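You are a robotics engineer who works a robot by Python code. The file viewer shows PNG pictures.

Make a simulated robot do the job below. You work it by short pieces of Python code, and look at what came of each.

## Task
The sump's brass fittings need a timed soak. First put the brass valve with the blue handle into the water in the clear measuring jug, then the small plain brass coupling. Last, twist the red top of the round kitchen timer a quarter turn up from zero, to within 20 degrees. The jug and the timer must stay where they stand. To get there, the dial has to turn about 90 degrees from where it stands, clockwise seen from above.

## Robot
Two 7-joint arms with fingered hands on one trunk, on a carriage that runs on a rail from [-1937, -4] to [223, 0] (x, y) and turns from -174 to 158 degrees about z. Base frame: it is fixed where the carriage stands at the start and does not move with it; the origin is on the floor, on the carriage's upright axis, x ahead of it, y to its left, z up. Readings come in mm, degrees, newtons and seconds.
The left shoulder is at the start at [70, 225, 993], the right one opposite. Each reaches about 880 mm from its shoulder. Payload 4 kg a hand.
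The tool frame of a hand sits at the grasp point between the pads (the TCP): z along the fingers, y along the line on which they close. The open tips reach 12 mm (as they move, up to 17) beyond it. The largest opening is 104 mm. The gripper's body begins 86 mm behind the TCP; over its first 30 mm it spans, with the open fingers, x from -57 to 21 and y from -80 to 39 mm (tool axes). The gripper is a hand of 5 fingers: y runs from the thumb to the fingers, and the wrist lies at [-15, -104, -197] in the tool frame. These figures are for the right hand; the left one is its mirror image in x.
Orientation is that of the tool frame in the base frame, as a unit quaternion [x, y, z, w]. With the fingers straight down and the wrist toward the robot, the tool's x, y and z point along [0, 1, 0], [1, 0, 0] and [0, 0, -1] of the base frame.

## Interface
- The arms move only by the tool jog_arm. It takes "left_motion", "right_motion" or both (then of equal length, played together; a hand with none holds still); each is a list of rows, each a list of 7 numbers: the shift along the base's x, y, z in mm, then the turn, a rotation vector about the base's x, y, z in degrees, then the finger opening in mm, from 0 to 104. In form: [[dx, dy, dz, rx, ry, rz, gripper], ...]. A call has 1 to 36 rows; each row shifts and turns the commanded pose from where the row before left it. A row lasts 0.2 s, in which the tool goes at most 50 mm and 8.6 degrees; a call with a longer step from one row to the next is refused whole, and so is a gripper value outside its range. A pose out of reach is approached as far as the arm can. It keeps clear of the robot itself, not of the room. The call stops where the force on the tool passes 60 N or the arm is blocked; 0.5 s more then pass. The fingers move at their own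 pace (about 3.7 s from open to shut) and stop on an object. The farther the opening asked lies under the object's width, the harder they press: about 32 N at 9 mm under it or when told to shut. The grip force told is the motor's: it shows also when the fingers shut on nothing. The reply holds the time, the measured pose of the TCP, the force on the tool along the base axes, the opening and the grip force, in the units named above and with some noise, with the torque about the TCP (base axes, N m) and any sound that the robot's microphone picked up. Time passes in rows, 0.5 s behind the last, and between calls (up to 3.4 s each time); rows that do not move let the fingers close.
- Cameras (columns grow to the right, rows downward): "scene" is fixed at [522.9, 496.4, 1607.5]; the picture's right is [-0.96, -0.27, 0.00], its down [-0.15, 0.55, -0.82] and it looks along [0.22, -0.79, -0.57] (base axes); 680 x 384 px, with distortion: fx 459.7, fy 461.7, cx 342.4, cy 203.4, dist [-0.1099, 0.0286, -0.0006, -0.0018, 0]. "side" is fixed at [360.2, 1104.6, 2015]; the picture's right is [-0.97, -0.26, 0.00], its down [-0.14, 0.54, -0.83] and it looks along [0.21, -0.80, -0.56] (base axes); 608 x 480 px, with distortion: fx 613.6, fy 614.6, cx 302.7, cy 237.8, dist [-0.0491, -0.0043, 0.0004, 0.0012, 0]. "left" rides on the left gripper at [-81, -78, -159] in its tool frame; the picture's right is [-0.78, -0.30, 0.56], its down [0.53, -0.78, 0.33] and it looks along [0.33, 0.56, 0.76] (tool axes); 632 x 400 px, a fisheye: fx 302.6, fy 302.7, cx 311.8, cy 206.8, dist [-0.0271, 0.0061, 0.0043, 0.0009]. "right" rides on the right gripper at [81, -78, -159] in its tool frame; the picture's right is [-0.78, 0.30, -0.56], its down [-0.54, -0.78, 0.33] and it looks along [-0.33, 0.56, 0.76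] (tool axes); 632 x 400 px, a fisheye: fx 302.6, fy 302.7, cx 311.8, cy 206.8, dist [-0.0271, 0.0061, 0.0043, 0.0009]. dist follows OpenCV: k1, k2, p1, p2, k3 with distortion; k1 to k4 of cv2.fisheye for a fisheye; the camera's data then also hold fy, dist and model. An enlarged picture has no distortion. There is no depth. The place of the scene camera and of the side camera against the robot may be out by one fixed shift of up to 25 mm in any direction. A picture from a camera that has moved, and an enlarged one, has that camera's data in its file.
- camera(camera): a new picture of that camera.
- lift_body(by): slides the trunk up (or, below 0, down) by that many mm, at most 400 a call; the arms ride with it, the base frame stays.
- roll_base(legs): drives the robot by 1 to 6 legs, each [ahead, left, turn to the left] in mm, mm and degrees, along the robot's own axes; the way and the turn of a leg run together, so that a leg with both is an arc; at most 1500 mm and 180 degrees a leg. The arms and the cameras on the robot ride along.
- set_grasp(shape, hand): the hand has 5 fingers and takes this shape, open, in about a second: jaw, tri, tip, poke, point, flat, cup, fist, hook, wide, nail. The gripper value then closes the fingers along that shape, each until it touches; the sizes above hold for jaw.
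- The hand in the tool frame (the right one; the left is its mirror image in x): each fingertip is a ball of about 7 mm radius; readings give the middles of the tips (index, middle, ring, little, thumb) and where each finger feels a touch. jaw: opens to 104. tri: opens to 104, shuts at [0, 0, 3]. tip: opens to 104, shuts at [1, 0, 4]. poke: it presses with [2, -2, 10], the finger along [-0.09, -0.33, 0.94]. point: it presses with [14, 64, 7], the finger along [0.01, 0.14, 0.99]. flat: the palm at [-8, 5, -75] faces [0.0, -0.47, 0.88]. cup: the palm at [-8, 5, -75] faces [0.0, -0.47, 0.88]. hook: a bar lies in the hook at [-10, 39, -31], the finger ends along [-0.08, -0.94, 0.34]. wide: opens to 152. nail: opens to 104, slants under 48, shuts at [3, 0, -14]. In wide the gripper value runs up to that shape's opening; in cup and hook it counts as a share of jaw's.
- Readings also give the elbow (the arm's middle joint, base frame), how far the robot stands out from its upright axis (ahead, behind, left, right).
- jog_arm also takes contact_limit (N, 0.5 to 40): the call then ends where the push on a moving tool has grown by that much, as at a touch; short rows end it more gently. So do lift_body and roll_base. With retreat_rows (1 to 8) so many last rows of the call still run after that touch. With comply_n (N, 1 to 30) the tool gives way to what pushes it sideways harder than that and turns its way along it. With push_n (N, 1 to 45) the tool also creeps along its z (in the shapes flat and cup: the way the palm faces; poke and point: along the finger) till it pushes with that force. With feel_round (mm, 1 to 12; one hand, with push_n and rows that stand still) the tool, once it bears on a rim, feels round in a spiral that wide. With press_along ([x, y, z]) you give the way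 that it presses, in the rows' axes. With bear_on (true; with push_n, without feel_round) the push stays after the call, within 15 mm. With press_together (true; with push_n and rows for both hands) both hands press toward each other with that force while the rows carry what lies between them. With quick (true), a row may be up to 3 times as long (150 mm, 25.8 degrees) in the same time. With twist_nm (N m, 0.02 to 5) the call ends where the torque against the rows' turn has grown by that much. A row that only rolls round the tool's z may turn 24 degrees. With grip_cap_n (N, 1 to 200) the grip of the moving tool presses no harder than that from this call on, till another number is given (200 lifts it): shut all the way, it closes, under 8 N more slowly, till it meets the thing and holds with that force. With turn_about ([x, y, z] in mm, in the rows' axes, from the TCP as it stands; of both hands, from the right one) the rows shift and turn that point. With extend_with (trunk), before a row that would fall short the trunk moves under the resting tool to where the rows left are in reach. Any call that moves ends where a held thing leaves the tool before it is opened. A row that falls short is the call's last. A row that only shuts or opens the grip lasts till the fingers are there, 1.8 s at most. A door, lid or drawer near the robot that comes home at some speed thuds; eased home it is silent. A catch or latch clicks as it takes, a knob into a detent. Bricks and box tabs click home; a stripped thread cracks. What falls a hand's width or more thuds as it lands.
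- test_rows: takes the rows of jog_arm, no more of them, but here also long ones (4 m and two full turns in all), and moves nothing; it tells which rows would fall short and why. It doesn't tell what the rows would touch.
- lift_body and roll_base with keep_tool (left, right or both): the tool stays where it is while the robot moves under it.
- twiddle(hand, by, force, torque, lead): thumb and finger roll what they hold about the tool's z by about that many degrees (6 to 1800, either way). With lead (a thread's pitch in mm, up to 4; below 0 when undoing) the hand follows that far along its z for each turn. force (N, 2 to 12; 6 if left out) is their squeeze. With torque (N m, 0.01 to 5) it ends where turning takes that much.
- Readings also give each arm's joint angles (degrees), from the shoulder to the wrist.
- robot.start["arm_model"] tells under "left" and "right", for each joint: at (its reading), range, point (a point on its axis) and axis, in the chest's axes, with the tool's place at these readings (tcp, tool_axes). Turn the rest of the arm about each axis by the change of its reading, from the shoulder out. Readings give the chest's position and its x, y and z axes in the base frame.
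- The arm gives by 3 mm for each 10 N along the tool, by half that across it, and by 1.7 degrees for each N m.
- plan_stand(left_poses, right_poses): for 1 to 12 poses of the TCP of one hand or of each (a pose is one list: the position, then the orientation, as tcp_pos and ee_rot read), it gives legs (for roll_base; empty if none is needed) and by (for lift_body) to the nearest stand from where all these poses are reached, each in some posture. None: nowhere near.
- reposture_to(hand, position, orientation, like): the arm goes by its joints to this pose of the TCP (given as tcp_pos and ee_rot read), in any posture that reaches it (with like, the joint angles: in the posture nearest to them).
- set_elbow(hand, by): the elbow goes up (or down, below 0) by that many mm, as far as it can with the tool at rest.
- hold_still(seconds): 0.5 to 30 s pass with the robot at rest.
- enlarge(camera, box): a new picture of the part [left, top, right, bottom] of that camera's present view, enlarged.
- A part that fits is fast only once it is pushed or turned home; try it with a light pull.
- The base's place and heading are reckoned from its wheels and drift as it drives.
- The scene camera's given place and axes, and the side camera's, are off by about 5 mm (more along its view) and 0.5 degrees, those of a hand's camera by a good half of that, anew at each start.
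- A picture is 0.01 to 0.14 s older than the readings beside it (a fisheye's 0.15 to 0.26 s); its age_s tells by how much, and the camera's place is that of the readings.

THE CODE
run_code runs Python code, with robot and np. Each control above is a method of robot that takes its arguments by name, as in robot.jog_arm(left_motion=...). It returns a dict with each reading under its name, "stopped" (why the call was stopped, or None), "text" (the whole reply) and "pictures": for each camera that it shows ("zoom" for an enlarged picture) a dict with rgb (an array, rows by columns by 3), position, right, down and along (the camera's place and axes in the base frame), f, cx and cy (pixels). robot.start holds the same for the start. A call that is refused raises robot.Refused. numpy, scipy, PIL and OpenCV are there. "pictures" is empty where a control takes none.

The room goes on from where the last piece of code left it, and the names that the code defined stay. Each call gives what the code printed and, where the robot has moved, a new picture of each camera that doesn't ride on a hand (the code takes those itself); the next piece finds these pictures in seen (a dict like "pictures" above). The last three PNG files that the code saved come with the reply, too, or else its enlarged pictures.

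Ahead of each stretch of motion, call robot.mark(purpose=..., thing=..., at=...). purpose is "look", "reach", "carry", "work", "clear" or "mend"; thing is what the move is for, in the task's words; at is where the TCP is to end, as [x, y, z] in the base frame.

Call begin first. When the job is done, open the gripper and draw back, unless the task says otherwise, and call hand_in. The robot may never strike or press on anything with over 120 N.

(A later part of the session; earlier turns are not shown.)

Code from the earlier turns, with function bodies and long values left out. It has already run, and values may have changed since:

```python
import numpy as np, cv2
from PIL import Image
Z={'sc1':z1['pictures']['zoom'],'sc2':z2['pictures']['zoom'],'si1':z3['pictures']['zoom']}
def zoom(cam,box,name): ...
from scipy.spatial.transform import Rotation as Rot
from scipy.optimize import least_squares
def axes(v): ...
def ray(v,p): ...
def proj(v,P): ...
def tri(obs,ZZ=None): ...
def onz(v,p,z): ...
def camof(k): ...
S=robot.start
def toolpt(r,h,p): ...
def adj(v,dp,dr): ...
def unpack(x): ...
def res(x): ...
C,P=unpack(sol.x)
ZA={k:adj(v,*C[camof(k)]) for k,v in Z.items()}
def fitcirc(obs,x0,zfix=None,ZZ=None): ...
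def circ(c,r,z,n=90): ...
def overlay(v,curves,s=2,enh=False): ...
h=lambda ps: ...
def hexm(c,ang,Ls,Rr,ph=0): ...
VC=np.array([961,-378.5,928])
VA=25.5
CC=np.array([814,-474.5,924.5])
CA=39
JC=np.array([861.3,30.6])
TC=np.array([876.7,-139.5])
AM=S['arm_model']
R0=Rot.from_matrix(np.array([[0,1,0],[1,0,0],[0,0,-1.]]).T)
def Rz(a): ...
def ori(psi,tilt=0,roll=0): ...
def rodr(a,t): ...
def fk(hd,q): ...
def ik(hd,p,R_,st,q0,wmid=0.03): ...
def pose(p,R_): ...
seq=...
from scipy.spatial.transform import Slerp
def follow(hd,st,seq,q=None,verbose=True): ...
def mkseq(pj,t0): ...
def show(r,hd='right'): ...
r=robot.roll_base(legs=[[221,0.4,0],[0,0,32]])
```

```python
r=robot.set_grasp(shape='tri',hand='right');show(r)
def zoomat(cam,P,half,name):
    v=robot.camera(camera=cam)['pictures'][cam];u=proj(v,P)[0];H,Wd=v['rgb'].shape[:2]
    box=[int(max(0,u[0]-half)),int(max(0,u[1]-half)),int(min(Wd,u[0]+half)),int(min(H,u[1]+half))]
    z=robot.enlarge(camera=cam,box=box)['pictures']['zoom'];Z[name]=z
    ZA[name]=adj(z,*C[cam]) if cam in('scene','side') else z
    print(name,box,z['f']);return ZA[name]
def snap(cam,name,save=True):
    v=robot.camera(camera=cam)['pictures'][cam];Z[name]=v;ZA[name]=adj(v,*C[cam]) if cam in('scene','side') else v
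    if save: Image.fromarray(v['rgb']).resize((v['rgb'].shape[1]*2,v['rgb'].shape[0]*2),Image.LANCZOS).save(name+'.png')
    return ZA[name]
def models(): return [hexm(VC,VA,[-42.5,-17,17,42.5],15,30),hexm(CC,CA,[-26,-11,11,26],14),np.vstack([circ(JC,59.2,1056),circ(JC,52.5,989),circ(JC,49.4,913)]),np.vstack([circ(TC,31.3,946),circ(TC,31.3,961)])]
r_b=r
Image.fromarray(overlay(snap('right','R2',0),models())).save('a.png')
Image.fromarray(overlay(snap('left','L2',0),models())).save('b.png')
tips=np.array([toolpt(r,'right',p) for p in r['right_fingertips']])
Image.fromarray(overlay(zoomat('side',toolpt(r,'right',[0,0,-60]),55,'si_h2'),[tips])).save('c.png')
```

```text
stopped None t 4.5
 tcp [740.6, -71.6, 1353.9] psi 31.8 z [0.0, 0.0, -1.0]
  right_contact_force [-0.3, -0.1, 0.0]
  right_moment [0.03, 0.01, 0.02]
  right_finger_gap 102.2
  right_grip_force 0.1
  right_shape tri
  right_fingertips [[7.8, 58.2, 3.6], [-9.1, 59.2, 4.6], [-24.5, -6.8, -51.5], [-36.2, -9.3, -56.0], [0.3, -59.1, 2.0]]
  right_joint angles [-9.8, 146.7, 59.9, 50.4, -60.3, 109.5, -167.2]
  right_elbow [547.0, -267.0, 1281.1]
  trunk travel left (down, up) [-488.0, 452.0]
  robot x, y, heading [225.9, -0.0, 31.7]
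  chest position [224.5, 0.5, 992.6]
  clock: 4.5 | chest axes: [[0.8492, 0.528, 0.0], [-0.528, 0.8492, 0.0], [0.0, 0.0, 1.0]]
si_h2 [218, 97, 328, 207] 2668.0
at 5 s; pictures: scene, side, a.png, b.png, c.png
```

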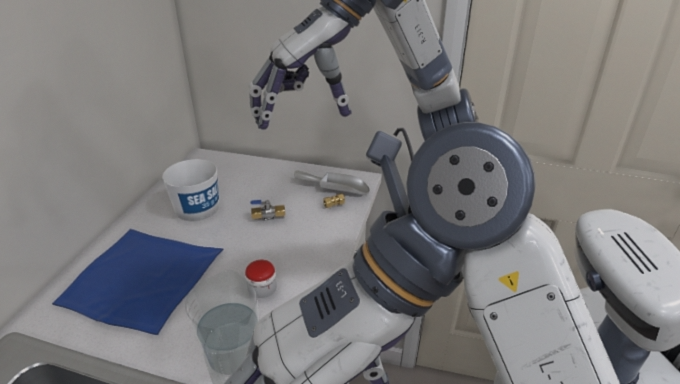

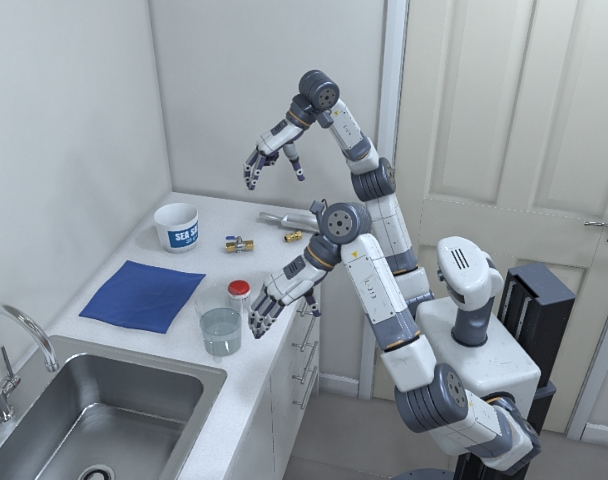

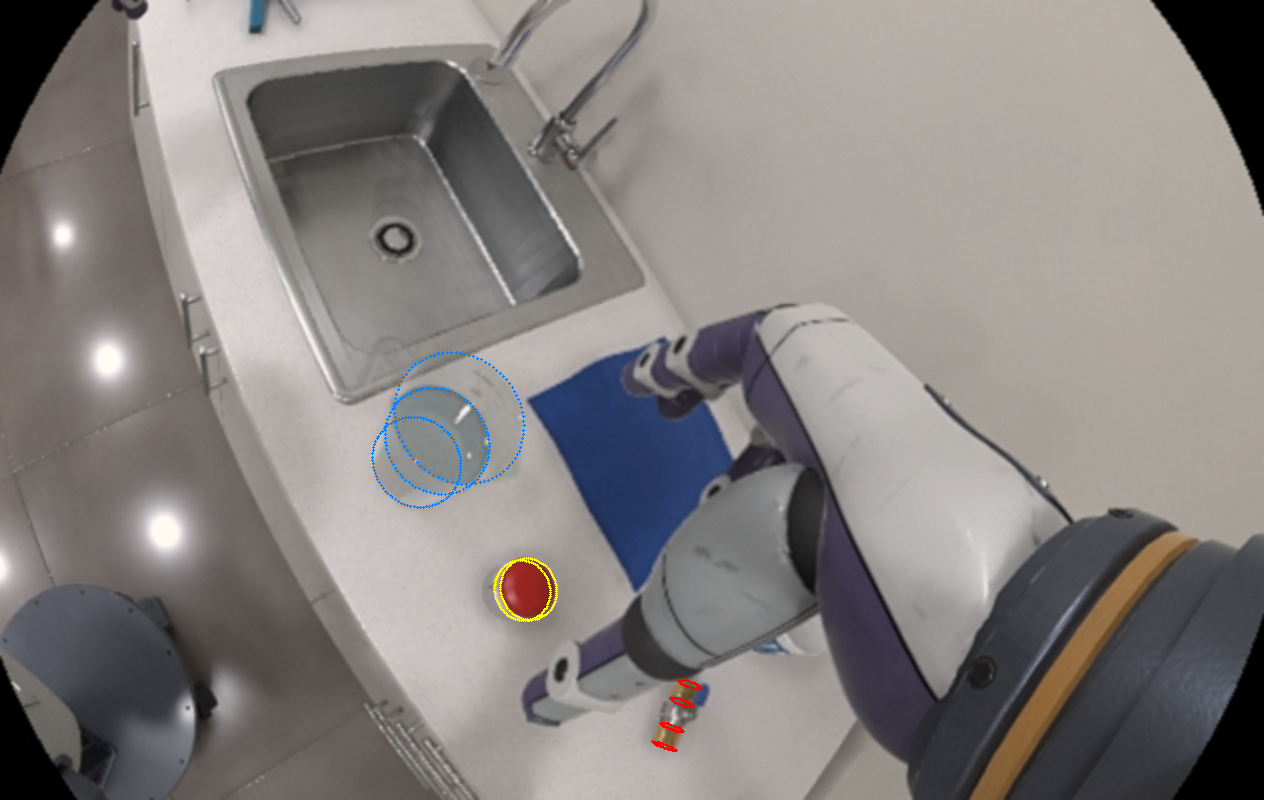

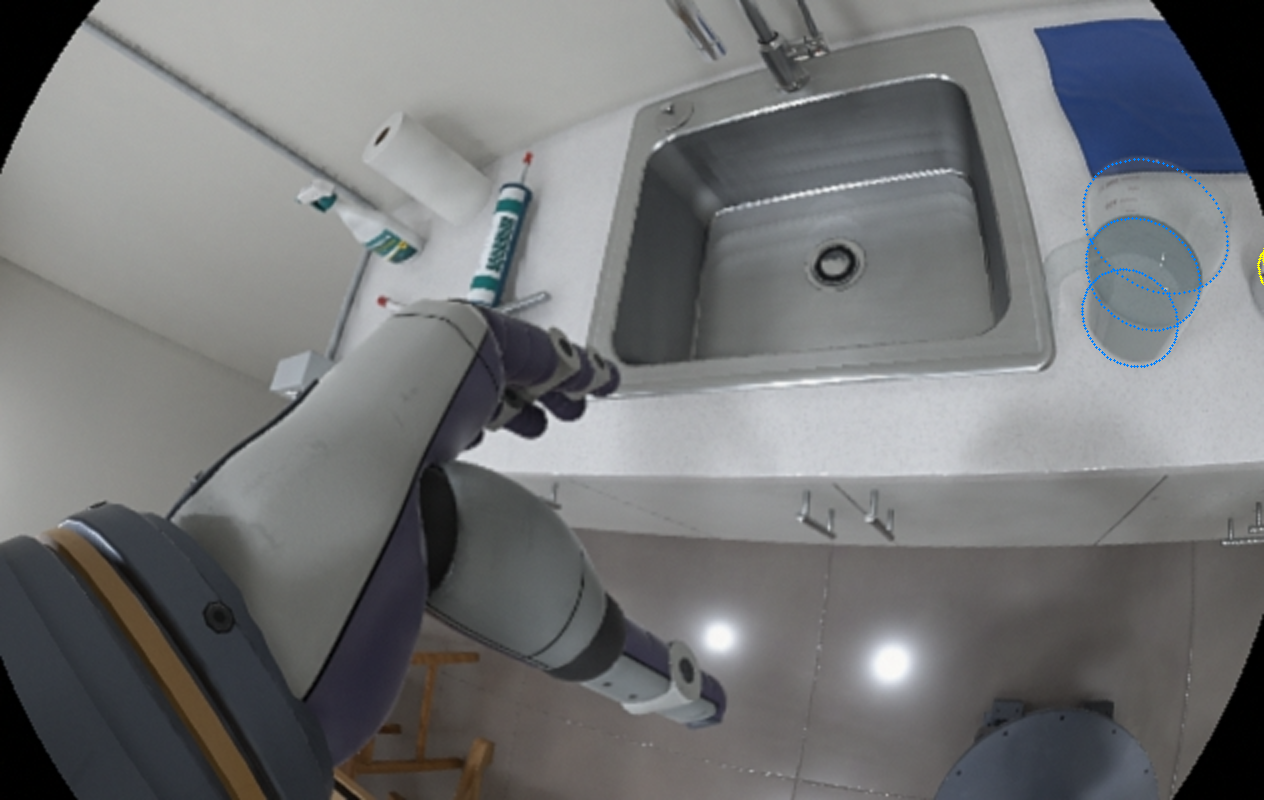

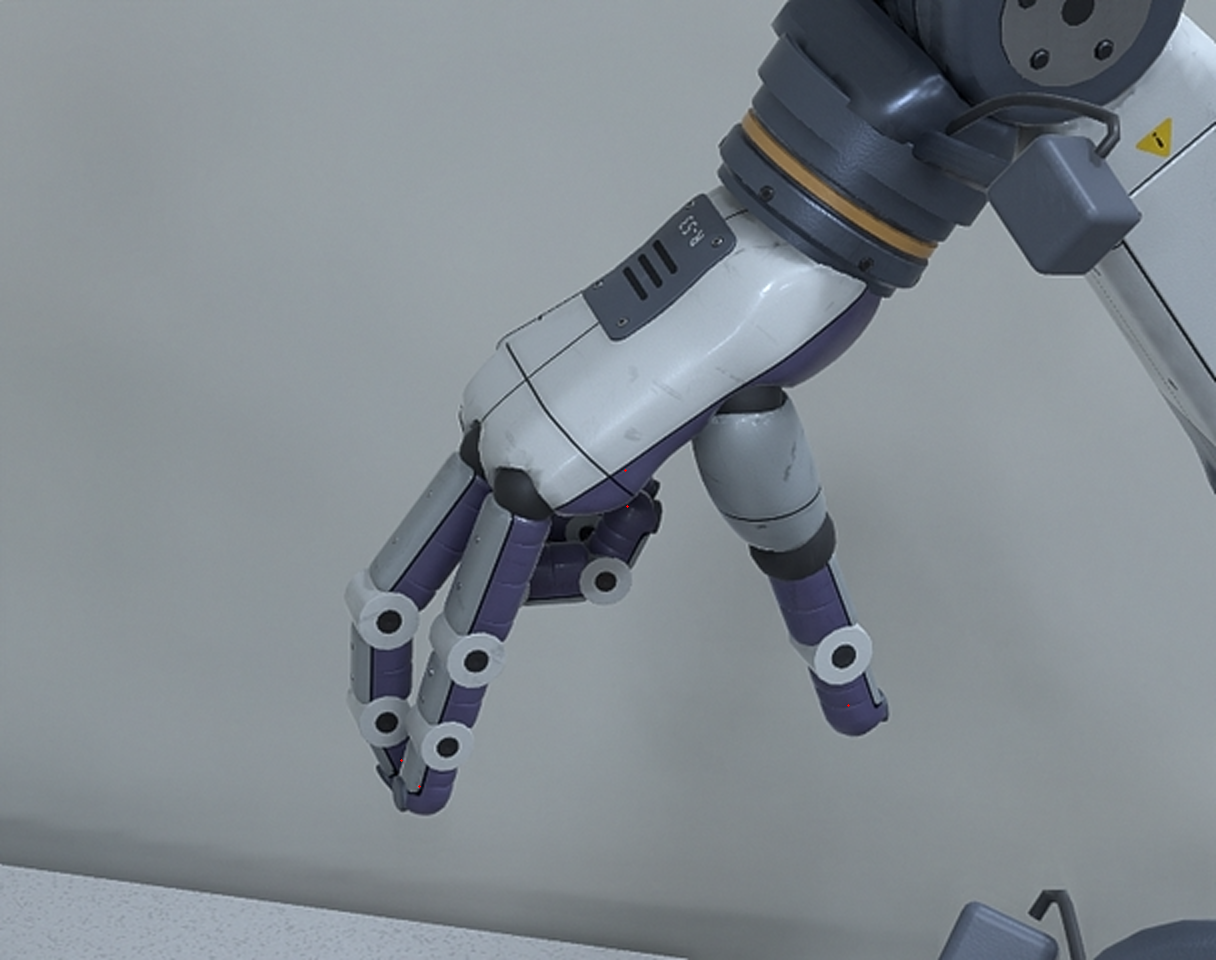

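```python
Image.fromarray(overlay(zoomat('right',[865,-40,980],75,'r4'),models())).save('a.png')
Image.fromarray(overlay(zoomat('right',VC,30,'r5'),models())).save('b.png')
Image.fromarray(overlay(zoomat('right',[*JC,1000],45,'r6'),models(),enh=True)).save('c.png')
```

```text
r4 [162, 177, 312, 327] 1084.8
r5 [308, 327, 368, 387] 2307.7
r6 [175, 172, 265, 262] 1863.7
at 5 s; pictures: a.png, b.png, c.png
```

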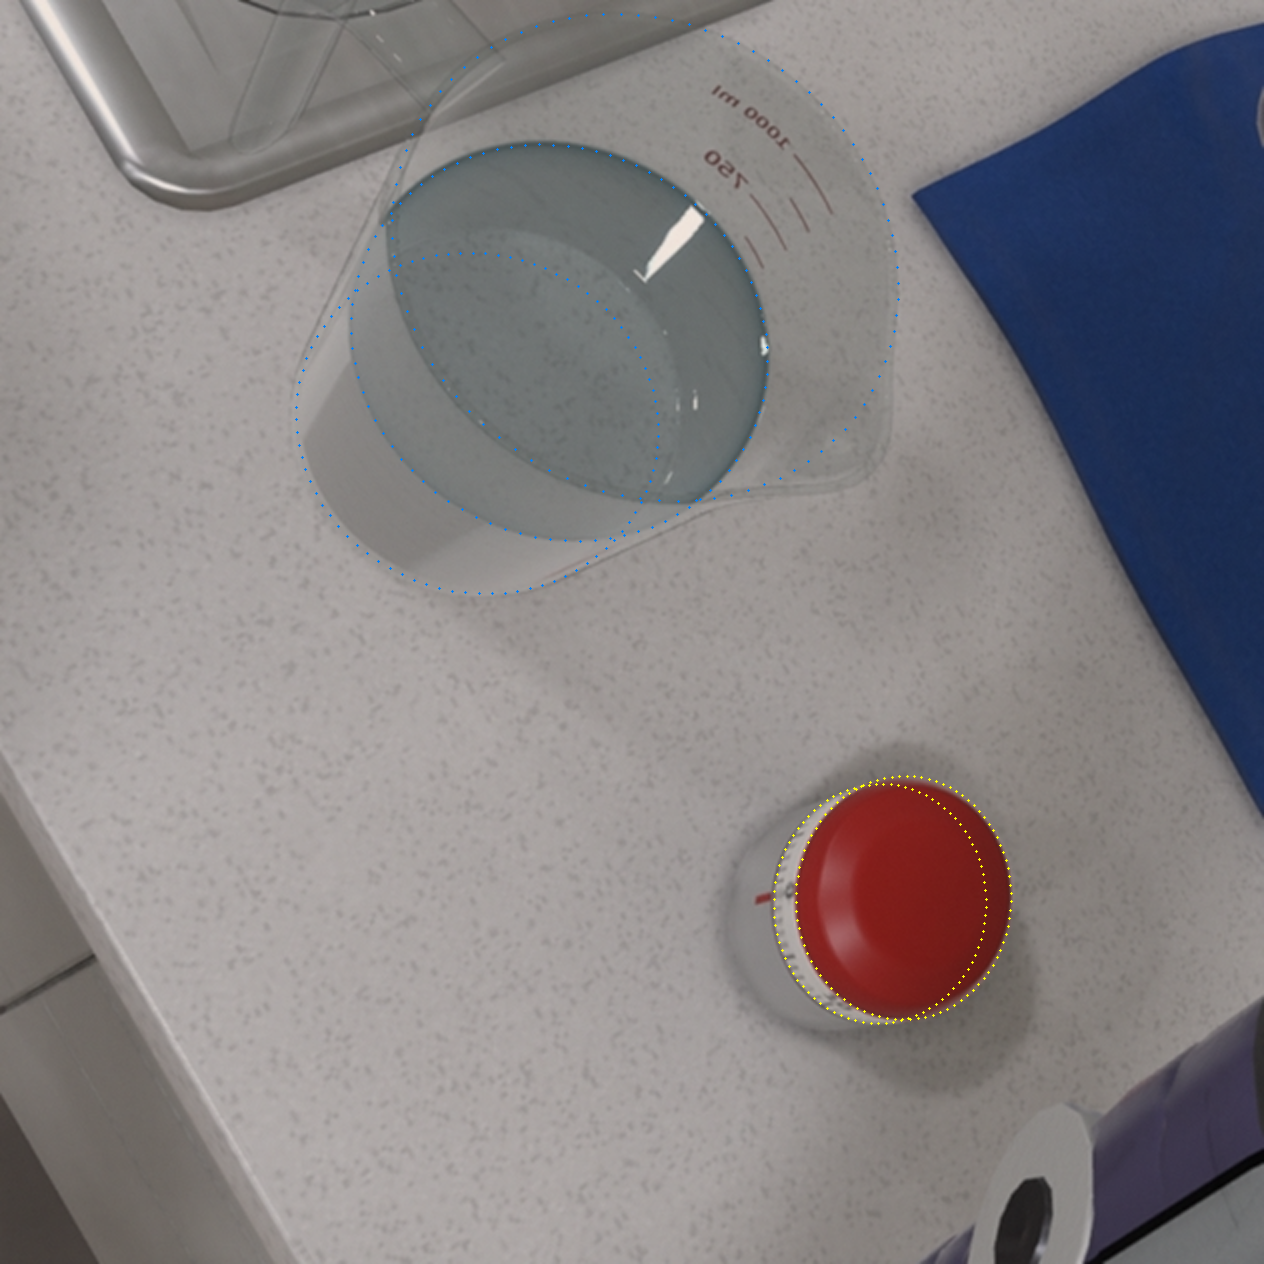

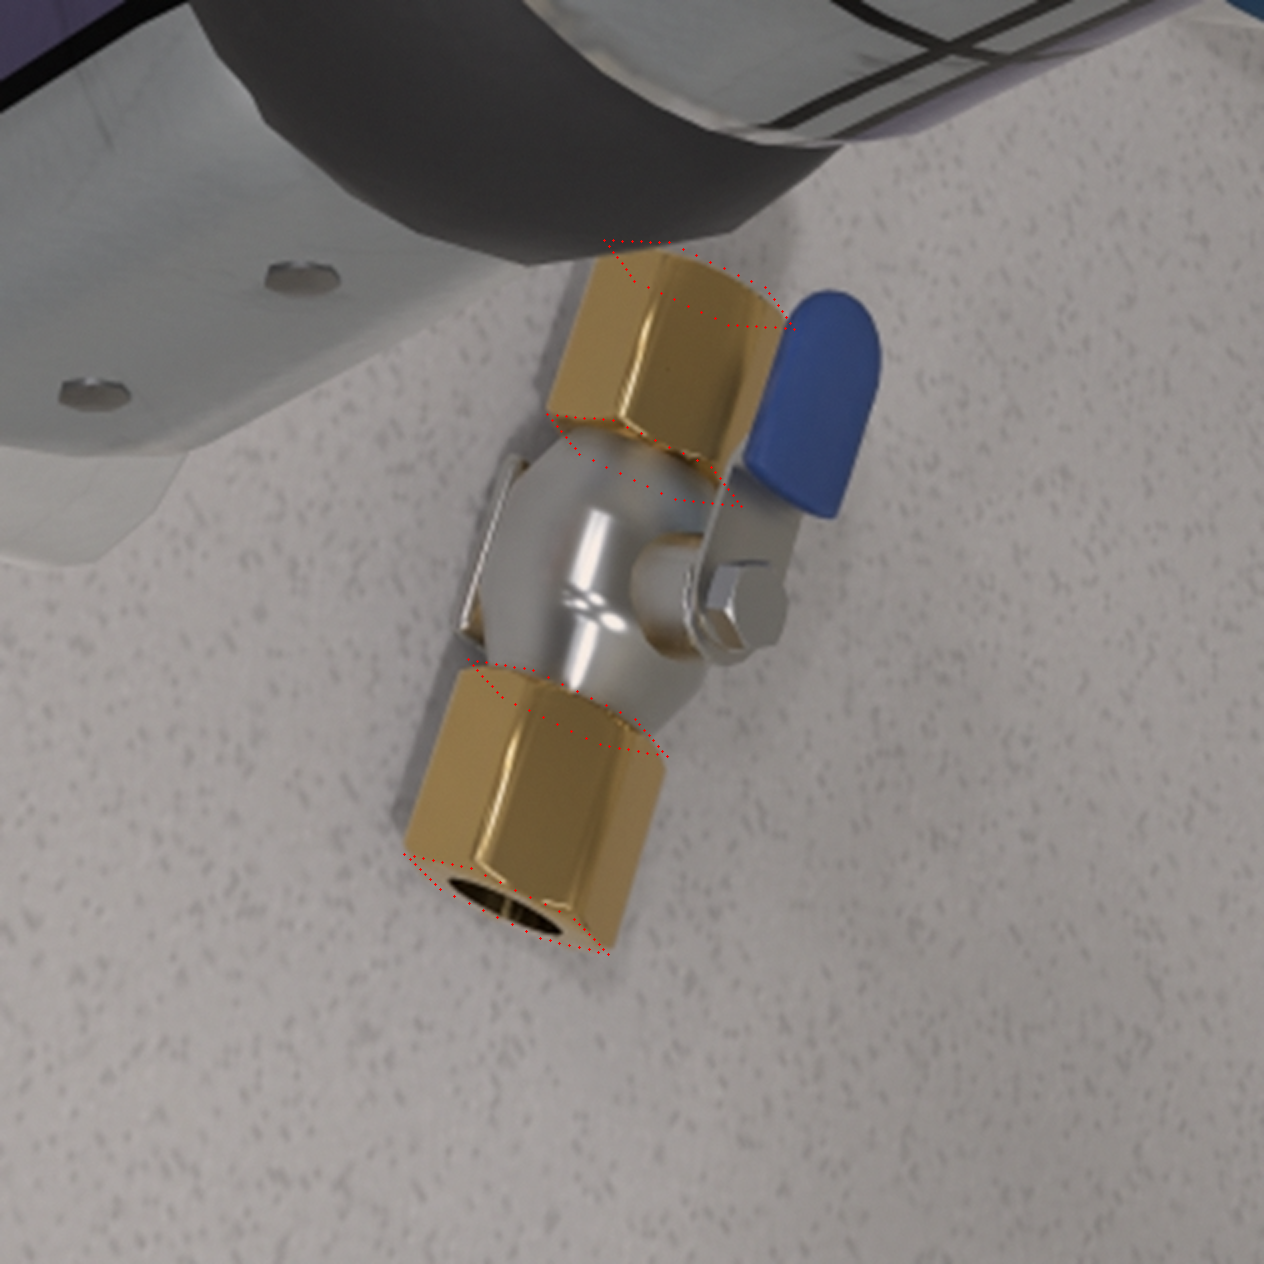

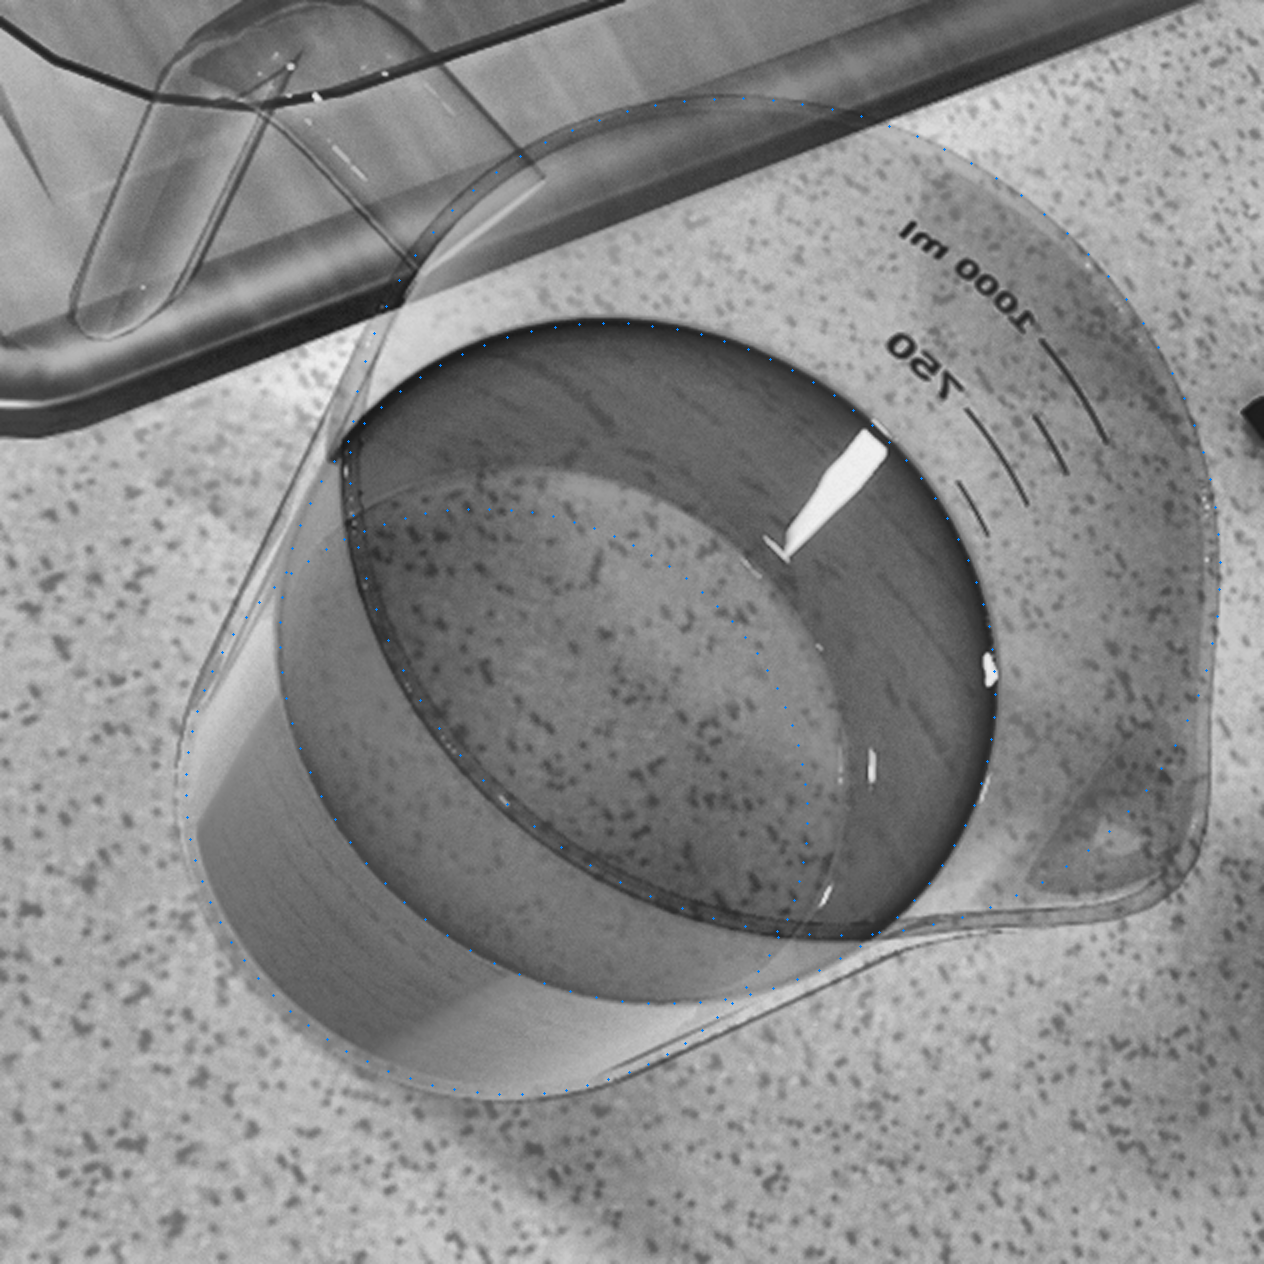

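```python
from scipy.special import comb
VC=np.array([961,-379,928.])
def cur(r,hd='right'): return np.array(r[hd+'_tcp_pos'],float),Rot.from_quat(r[hd+'_ee_rot'])
def bez(cp,t):
    cp=np.array(cp,float);n=len(cp)-1
    return sum(comb(n,i)*((1-t)**(n-i)*t**i)[:,None]*cp[i] for i in range(n+1))
def ease(u,a=0.25):
    u=np.clip(u,0,1);v=1/(1-a)
    return np.where(u<a,v*u*u/(2*a),np.where(u>1-a,1-v*(1-u)**2/(2*a),v*(u-a/2)))
def path(cp,Ra,Rb,g0,g1,vmax=45,wmax=8,rwin=(0,1),gwin=(0,0.8),nmin=3):
    tt=np.linspace(0,1,400);Pd=bez(cp,tt);s=np.r_[0,np.cumsum(np.linalg.norm(np.diff(Pd,axis=0),axis=1))]
    rv=(Rb*Ra.inv()).as_rotvec(degrees=True)
    for n in range(nmin,37):
        u=np.linspace(0,1,n+1);e=ease(u)
        Pn=np.c_[[np.interp(e*s[-1],s,Pd[:,i]) for i in range(3)]].T
        er=ease((u-rwin[0])/(rwin[1]-rwin[0]))
        d=np.diff(Pn,axis=0);w=np.diff(er)[:,None]*rv
        if np.linalg.norm(d,axis=1).max()<=vmax and np.linalg.norm(w,axis=1).max()<=wmax: break
    g=g0+(g1-g0)*np.clip((u[1:]-gwin[0])/(gwin[1]-gwin[0]),0,1)
    return np.c_[d,w,g].round(3).tolist(),Pn
p,Rc=cur(r)
tgt=VC+[0,0,65]
rows,Pn=path([p,tgt+[0,0,130],tgt],Rc,ori(VA-90),102,54)
t=robot.test_rows(right_motion=rows);print(len(rows),t['text'])
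```

```text
17 every row is in reach
right fingertips at the last pose, as now bent (base frame): [[993.0, -428.0, 990.0], [978.0, -437.0, 989.0], [935.0, -384.0, 1043.0], [924.0, -386.0, 1048.0], [936.0, -326.0, 991.0]]
at 5 s; pictures: scene, side
```

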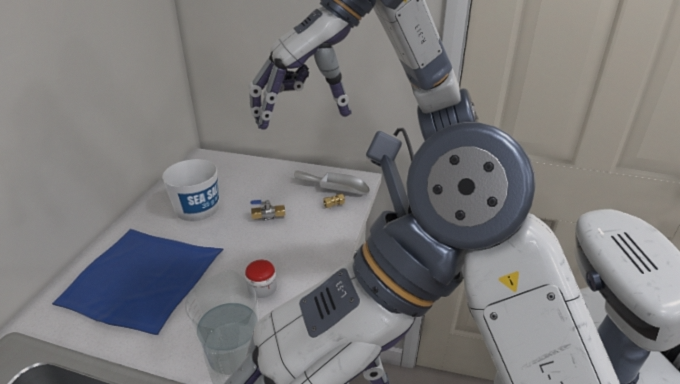

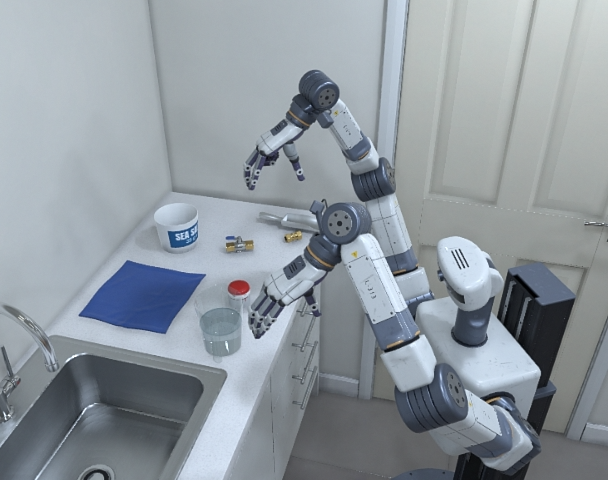

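```python
r=robot.jog_arm(right_motion=rows);show(r)
def tipsof(r): return np.array([toolpt(r,'right',p) for p in r['right_fingertips']])
Image.fromarray(overlay(zoomat('right',VC+[0,0,30],80,'r7'),models()+[tipsof(r)])).save('a.png')
Image.fromarray(overlay(zoomat('side',toolpt(r,'right',[0,0,-20]),45,'si_h3'),models()+[tipsof(r)])).save('b.png')
r_v0=r
```

```text
stopped None t 8.4
 tcp [961.8, -379.1, 993.7] psi -64.8 z [-0.003, 0.003, -1.0]
  right_contact_force [-0.5, -0.2, 0.4]
  right_moment [0.01, 0.01, 0.01]
  right_finger_gap 54.0
  right_grip_force 0.0
  right_shape tri
  right_fingertips [[9.2, 34.2, 3.9], [-8.9, 33.8, 4.4], [-25.0, -6.5, -55.7], [-36.4, -8.4, -62.7], [0.7, -35.3, 2.9]]
  right_joint angles [-13.7, 111.5, 21.5, 72.3, -109.0, 98.4, -99.4]
  right_elbow [608.9, -393.3, 1116.9]
  right joints allow a turn about the tool's z of [60.0, -60.0]
  trunk travel left (down, up) [-488.0, 452.0]
  robot x, y, heading [225.9, -0.0, 31.7]
  chest position [224.5, 0.6, 993.0]
  clock: 8.4 | chest axes: [[0.8492, 0.528, 0.0], [-0.528, 0.8492, -0.0001], [0.0, 0.0001, 1.0]]
r7 [201, 192, 361, 352] 1043.2
si_h3 [192, 174, 282, 264] 3270.8
at 8 s; pictures: scene, side, a.png, b.png
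```

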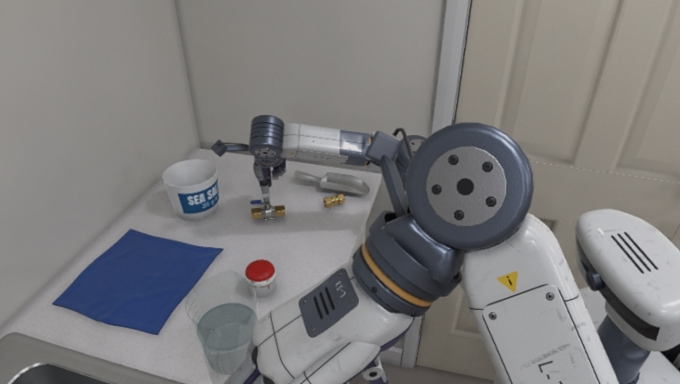

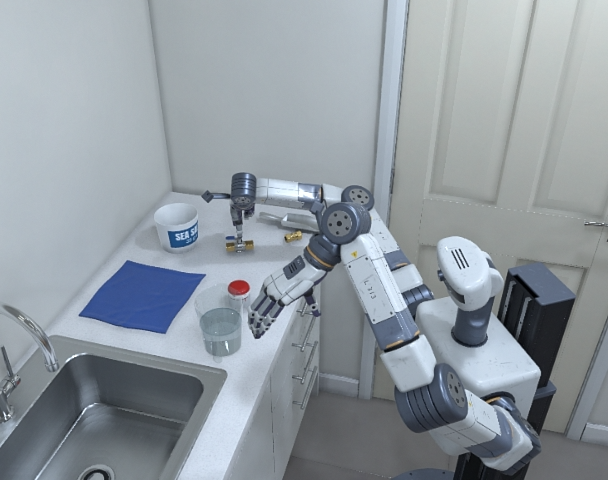

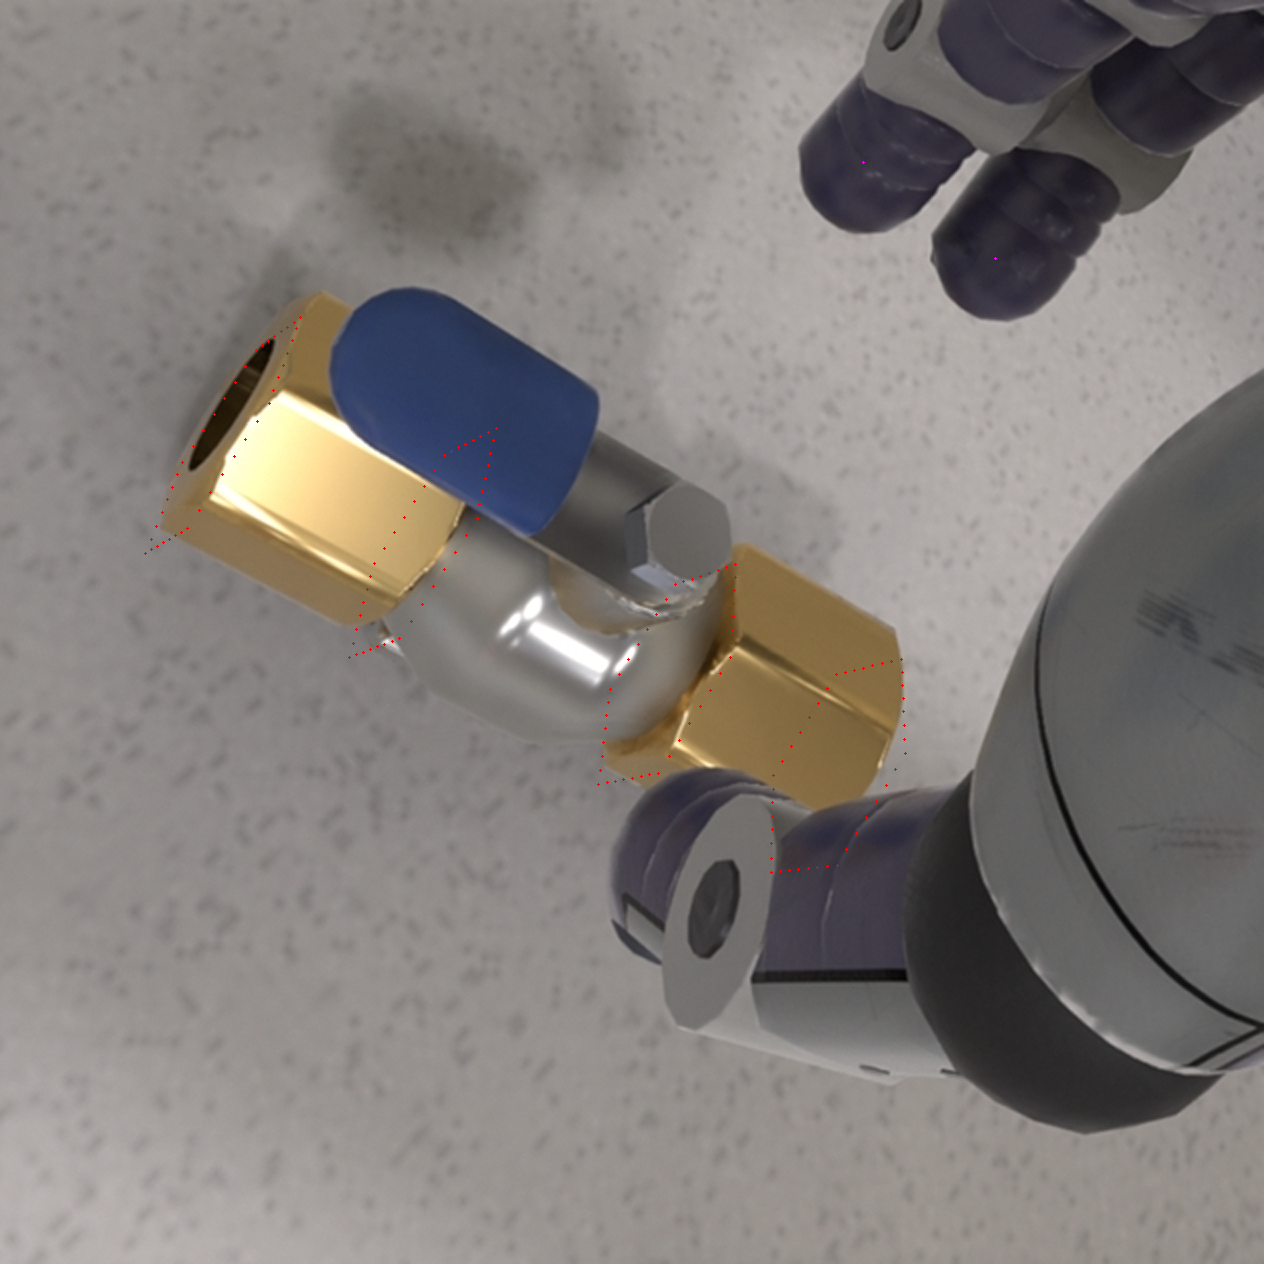

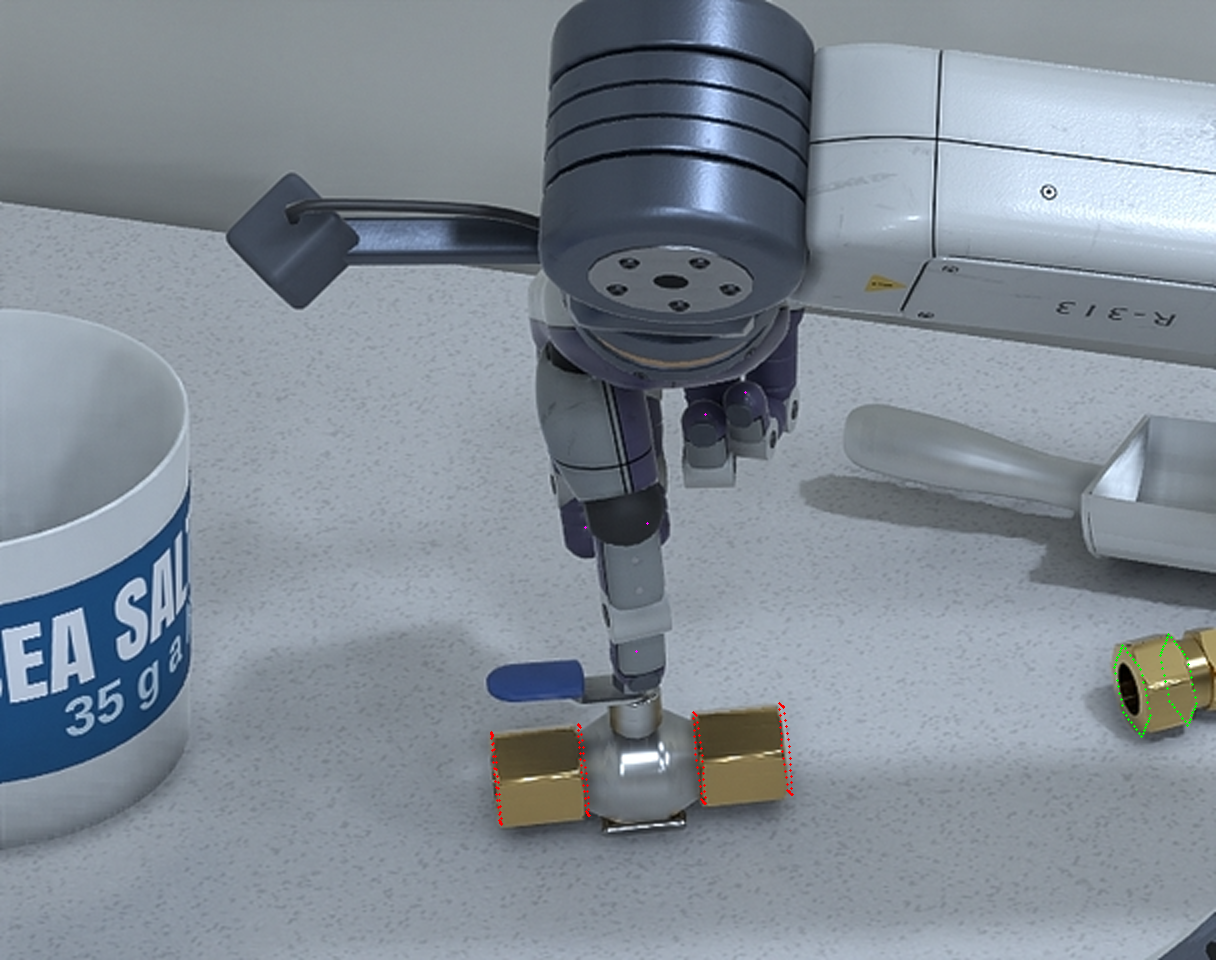

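```python
hh=lambda a,b:((a+.5)/2-.5,(b+.5)/2-.5)
print('nut',tri({'r7':hh(686,532),'r5':hh(757,607),'sc4':(332,96),'r3':(362,294)},ZA))
print('nut r only',tri({'r7':hh(686,532),'r5':hh(757,607),'r3':(362,294)},ZA))
print('edge',tri({'r7':hh(672,745),'r5':hh(532,676),'sc4':(418,208)},ZA))
print('edge2',tri({'r7':hh(213,497),'r5':hh(668,252),'sc4':(167,233)},ZA))
print('foot',tri({'r7':hh(368,630),'r5':hh(513,456),'sc4':(302,294)},ZA))
for z in(927,929,931):print(onz(ZA['r7'],hh(231,405),z))
# counter height by texture matching between two right-hand views
def ortho(v,c,half,z,res=0.25):
    g=np.arange(-half,half,res);X,Y=np.meshgrid(c[0]+g,c[1]-g);u=proj(v,np.c_[X.ravel(),Y.ravel(),np.full(X.size,z)]).reshape(*X.shape,2).astype(np.float32)
    return cv2.remap(v['rgb'],u[...,0],u[...,1],cv2.INTER_LINEAR)
def hp(im):
    g=cv2.cvtColor(im,cv2.COLOR_RGB2GRAY).astype(np.float32);return cv2.GaussianBlur(g,(0,0),1.5)-cv2.GaussianBlur(g,(0,0),8)
def match(a,b,c,z,half=14,m=10):
    A=hp(ortho(ZA[a],c,half,z));Bm=hp(ortho(ZA[b],c,half+m,z));M=cv2.matchTemplate(Bm,A,cv2.TM_CCOEFF_NORMED)
    i,j=np.unravel_index(M.argmax(),M.shape);d=np.array([j*.25-m,-(i*.25-m)])
    pa=proj(ZA[a],[*c,z])[0];pb=proj(ZA[b],[*(np.array(c)+d),z])[0]
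    return round(float(M.max()),2),d,*tri({a:pa,b:pb},ZA)
c=onz(ZA['r7'],hh(400,950),912)[:2];print(c)
for b in('r5','r3','r1','sc1','si1','l1'): print(b,match('r7',b,c,912))
c=onz(ZA['r7'],hh(720,200),912)[:2];print(c)
for b in('r5','r3','r1','sc1','si1','l1'): print(b,match('r7',b,c,912))
```

```text
nut (array([ 962.42, -380.89,  958.61]), array([1.42, 0.55, 0.55, 1.4 ]))
nut r only (array([ 962.5 , -380.93,  958.18]), array([1.55, 0.33, 1.27]))
edge (array([ 941.05, -377.25,  933.4 ]), array([1.46, 1.34, 0.44]))
edge2 (array([ 994.82, -352.57,  932.69]), array([1.35, 1.54, 0.22]))
foot (array([ 969.78, -367.45,  908.43]), array([0.67, 1.24, 0.7 ]))
[1001.42 -363.67  927.  ]
[1001.42 -362.88  929.  ]
[1001.43 -362.09  931.  ]
[ 940.37 -347.9 ]
r5 (0.73, array([-4. ,  2.5]), array([ 939.15, -348.9 ,  906.44]), array([0.65, 0.65]))
r3 (0.96, array([-4.75,  2.  ]), array([ 939.45, -347.62,  908.68]), array([1.21, 1.21]))
r1 (0.95, array([-4.75,  2.  ]), array([ 939.45, -347.62,  908.68]), array([1.21, 1.21]))
sc1 (0.94, array([-3.,  4.]), array([ 939.54, -348.88,  907.98]), array([0.27, 0.27]))
si1 (0.94, array([-2.75,  4.  ]), array([ 939.51, -348.93,  908.08]), array([0.19, 0.19]))
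l1 (0.93, array([-3.75,  2.5 ]), array([ 939.79, -348.01,  908.95]), array([0.77, 0.77]))
[ 985.16 -443.43]
r5 (0.27, array([-3.  ,  2.25]), array([ 984.86, -445.  ,  908.01]), array([0.96, 0.96]))
r3 (0.25, array([-4.  ,  1.75]), array([ 984.71, -443.57,  909.68]), array([1.22, 1.22]))
r1 (0.25, array([-4.  ,  1.75]), array([ 984.71, -443.57,  909.68]), array([1.22, 1.22]))
sc1 (0.08, array([ 9.5 , -1.25]), array([ 987.21, -433.72,  922.57]), array([2.24, 2.24]))
si1 (0.08, array([-7.5,  2. ]), array([ 983.29, -451.31,  903.04]), array([1.8, 1.8]))
l1 (0.24, array([-3.25,  2.5 ]), array([ 985.06, -443.91,  909.6 ]), array([0.94, 0.94]))
at 8 s; pictures: none, as the robot has not moved
```

```python
VC=np.array([962,-380.5,926.])
p,Rc=cur(r)
rows,Pn=path([p,[962.2,-381,928]],Rc,ori(VA-90),54,48,vmax=18)
rows+=[[0,0,0,0,0,0,48],[0,0,0,0,0,0,15],[0,0,0,0,0,0,15],[0,0,0,0,0,0,15]]
robot.mark(purpose='reach',thing='brass valve with the blue handle',at=[962,-381,928])
r=robot.jog_arm(right_motion=rows,grip_cap_n=22);show(r)
Image.fromarray(overlay(zoomat('right',VC+[0,0,10],90,'r8'),models()+[tipsof(r)])).save('a.png')
Image.fromarray(overlay(zoomat('side',toolpt(r,'right',[0,0,-20]),45,'si_h4'),models()+[tipsof(r)])).save('b.png')
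r_v1=r
```

```text
stopped None t 11.8
 tcp [962.3, -381.2, 925.9] psi -64.5 z [0.007, -0.005, -1.0]
  right_contact_force [0.4, 1.1, 0.5]
  right_mean force [0.09, 0.0, 0.11]
  right_moment [0.02, -0.03, 0.01]
  right_finger_gap 26.1
  right_grip_force 21.9
  right_shape tri
  right_fingertips [[9.0, 20.5, 3.8], [-9.7, 20.1, 3.3], [-24.7, -5.8, -65.2], [-37.7, -6.2, -69.5], [0.3, -20.3, 2.0]]
  right_touch [[5.8, 16.4, 2.7], [-8.1, 16.2, 2.6], None, None, [-0.3, -15.6, 1.5]]
  right_joint angles [-12.6, 104.3, 18.5, 79.2, -114.9, 96.0, -94.5]
  right_elbow [608.9, -412.7, 1074.0]
  right joints allow a turn about the tool's z of [70.0, -60.0]
  trunk travel left (down, up) [-488.0, 452.0]
  robot x, y, heading [225.9, -0.0, 31.7]
  chest position [225.0, -0.1, 991.6]
  clock: 11.8 | chest axes: [[0.8492, 0.528, -0.0002], [-0.528, 0.8492, 0.0003], [0.0003, -0.0002, 1.0]]
r8 [224, 168, 404, 348] 942.4
si_h4 [194, 192, 284, 282] 3270.8
at 12 s; pictures: scene, side, a.png, b.png
```

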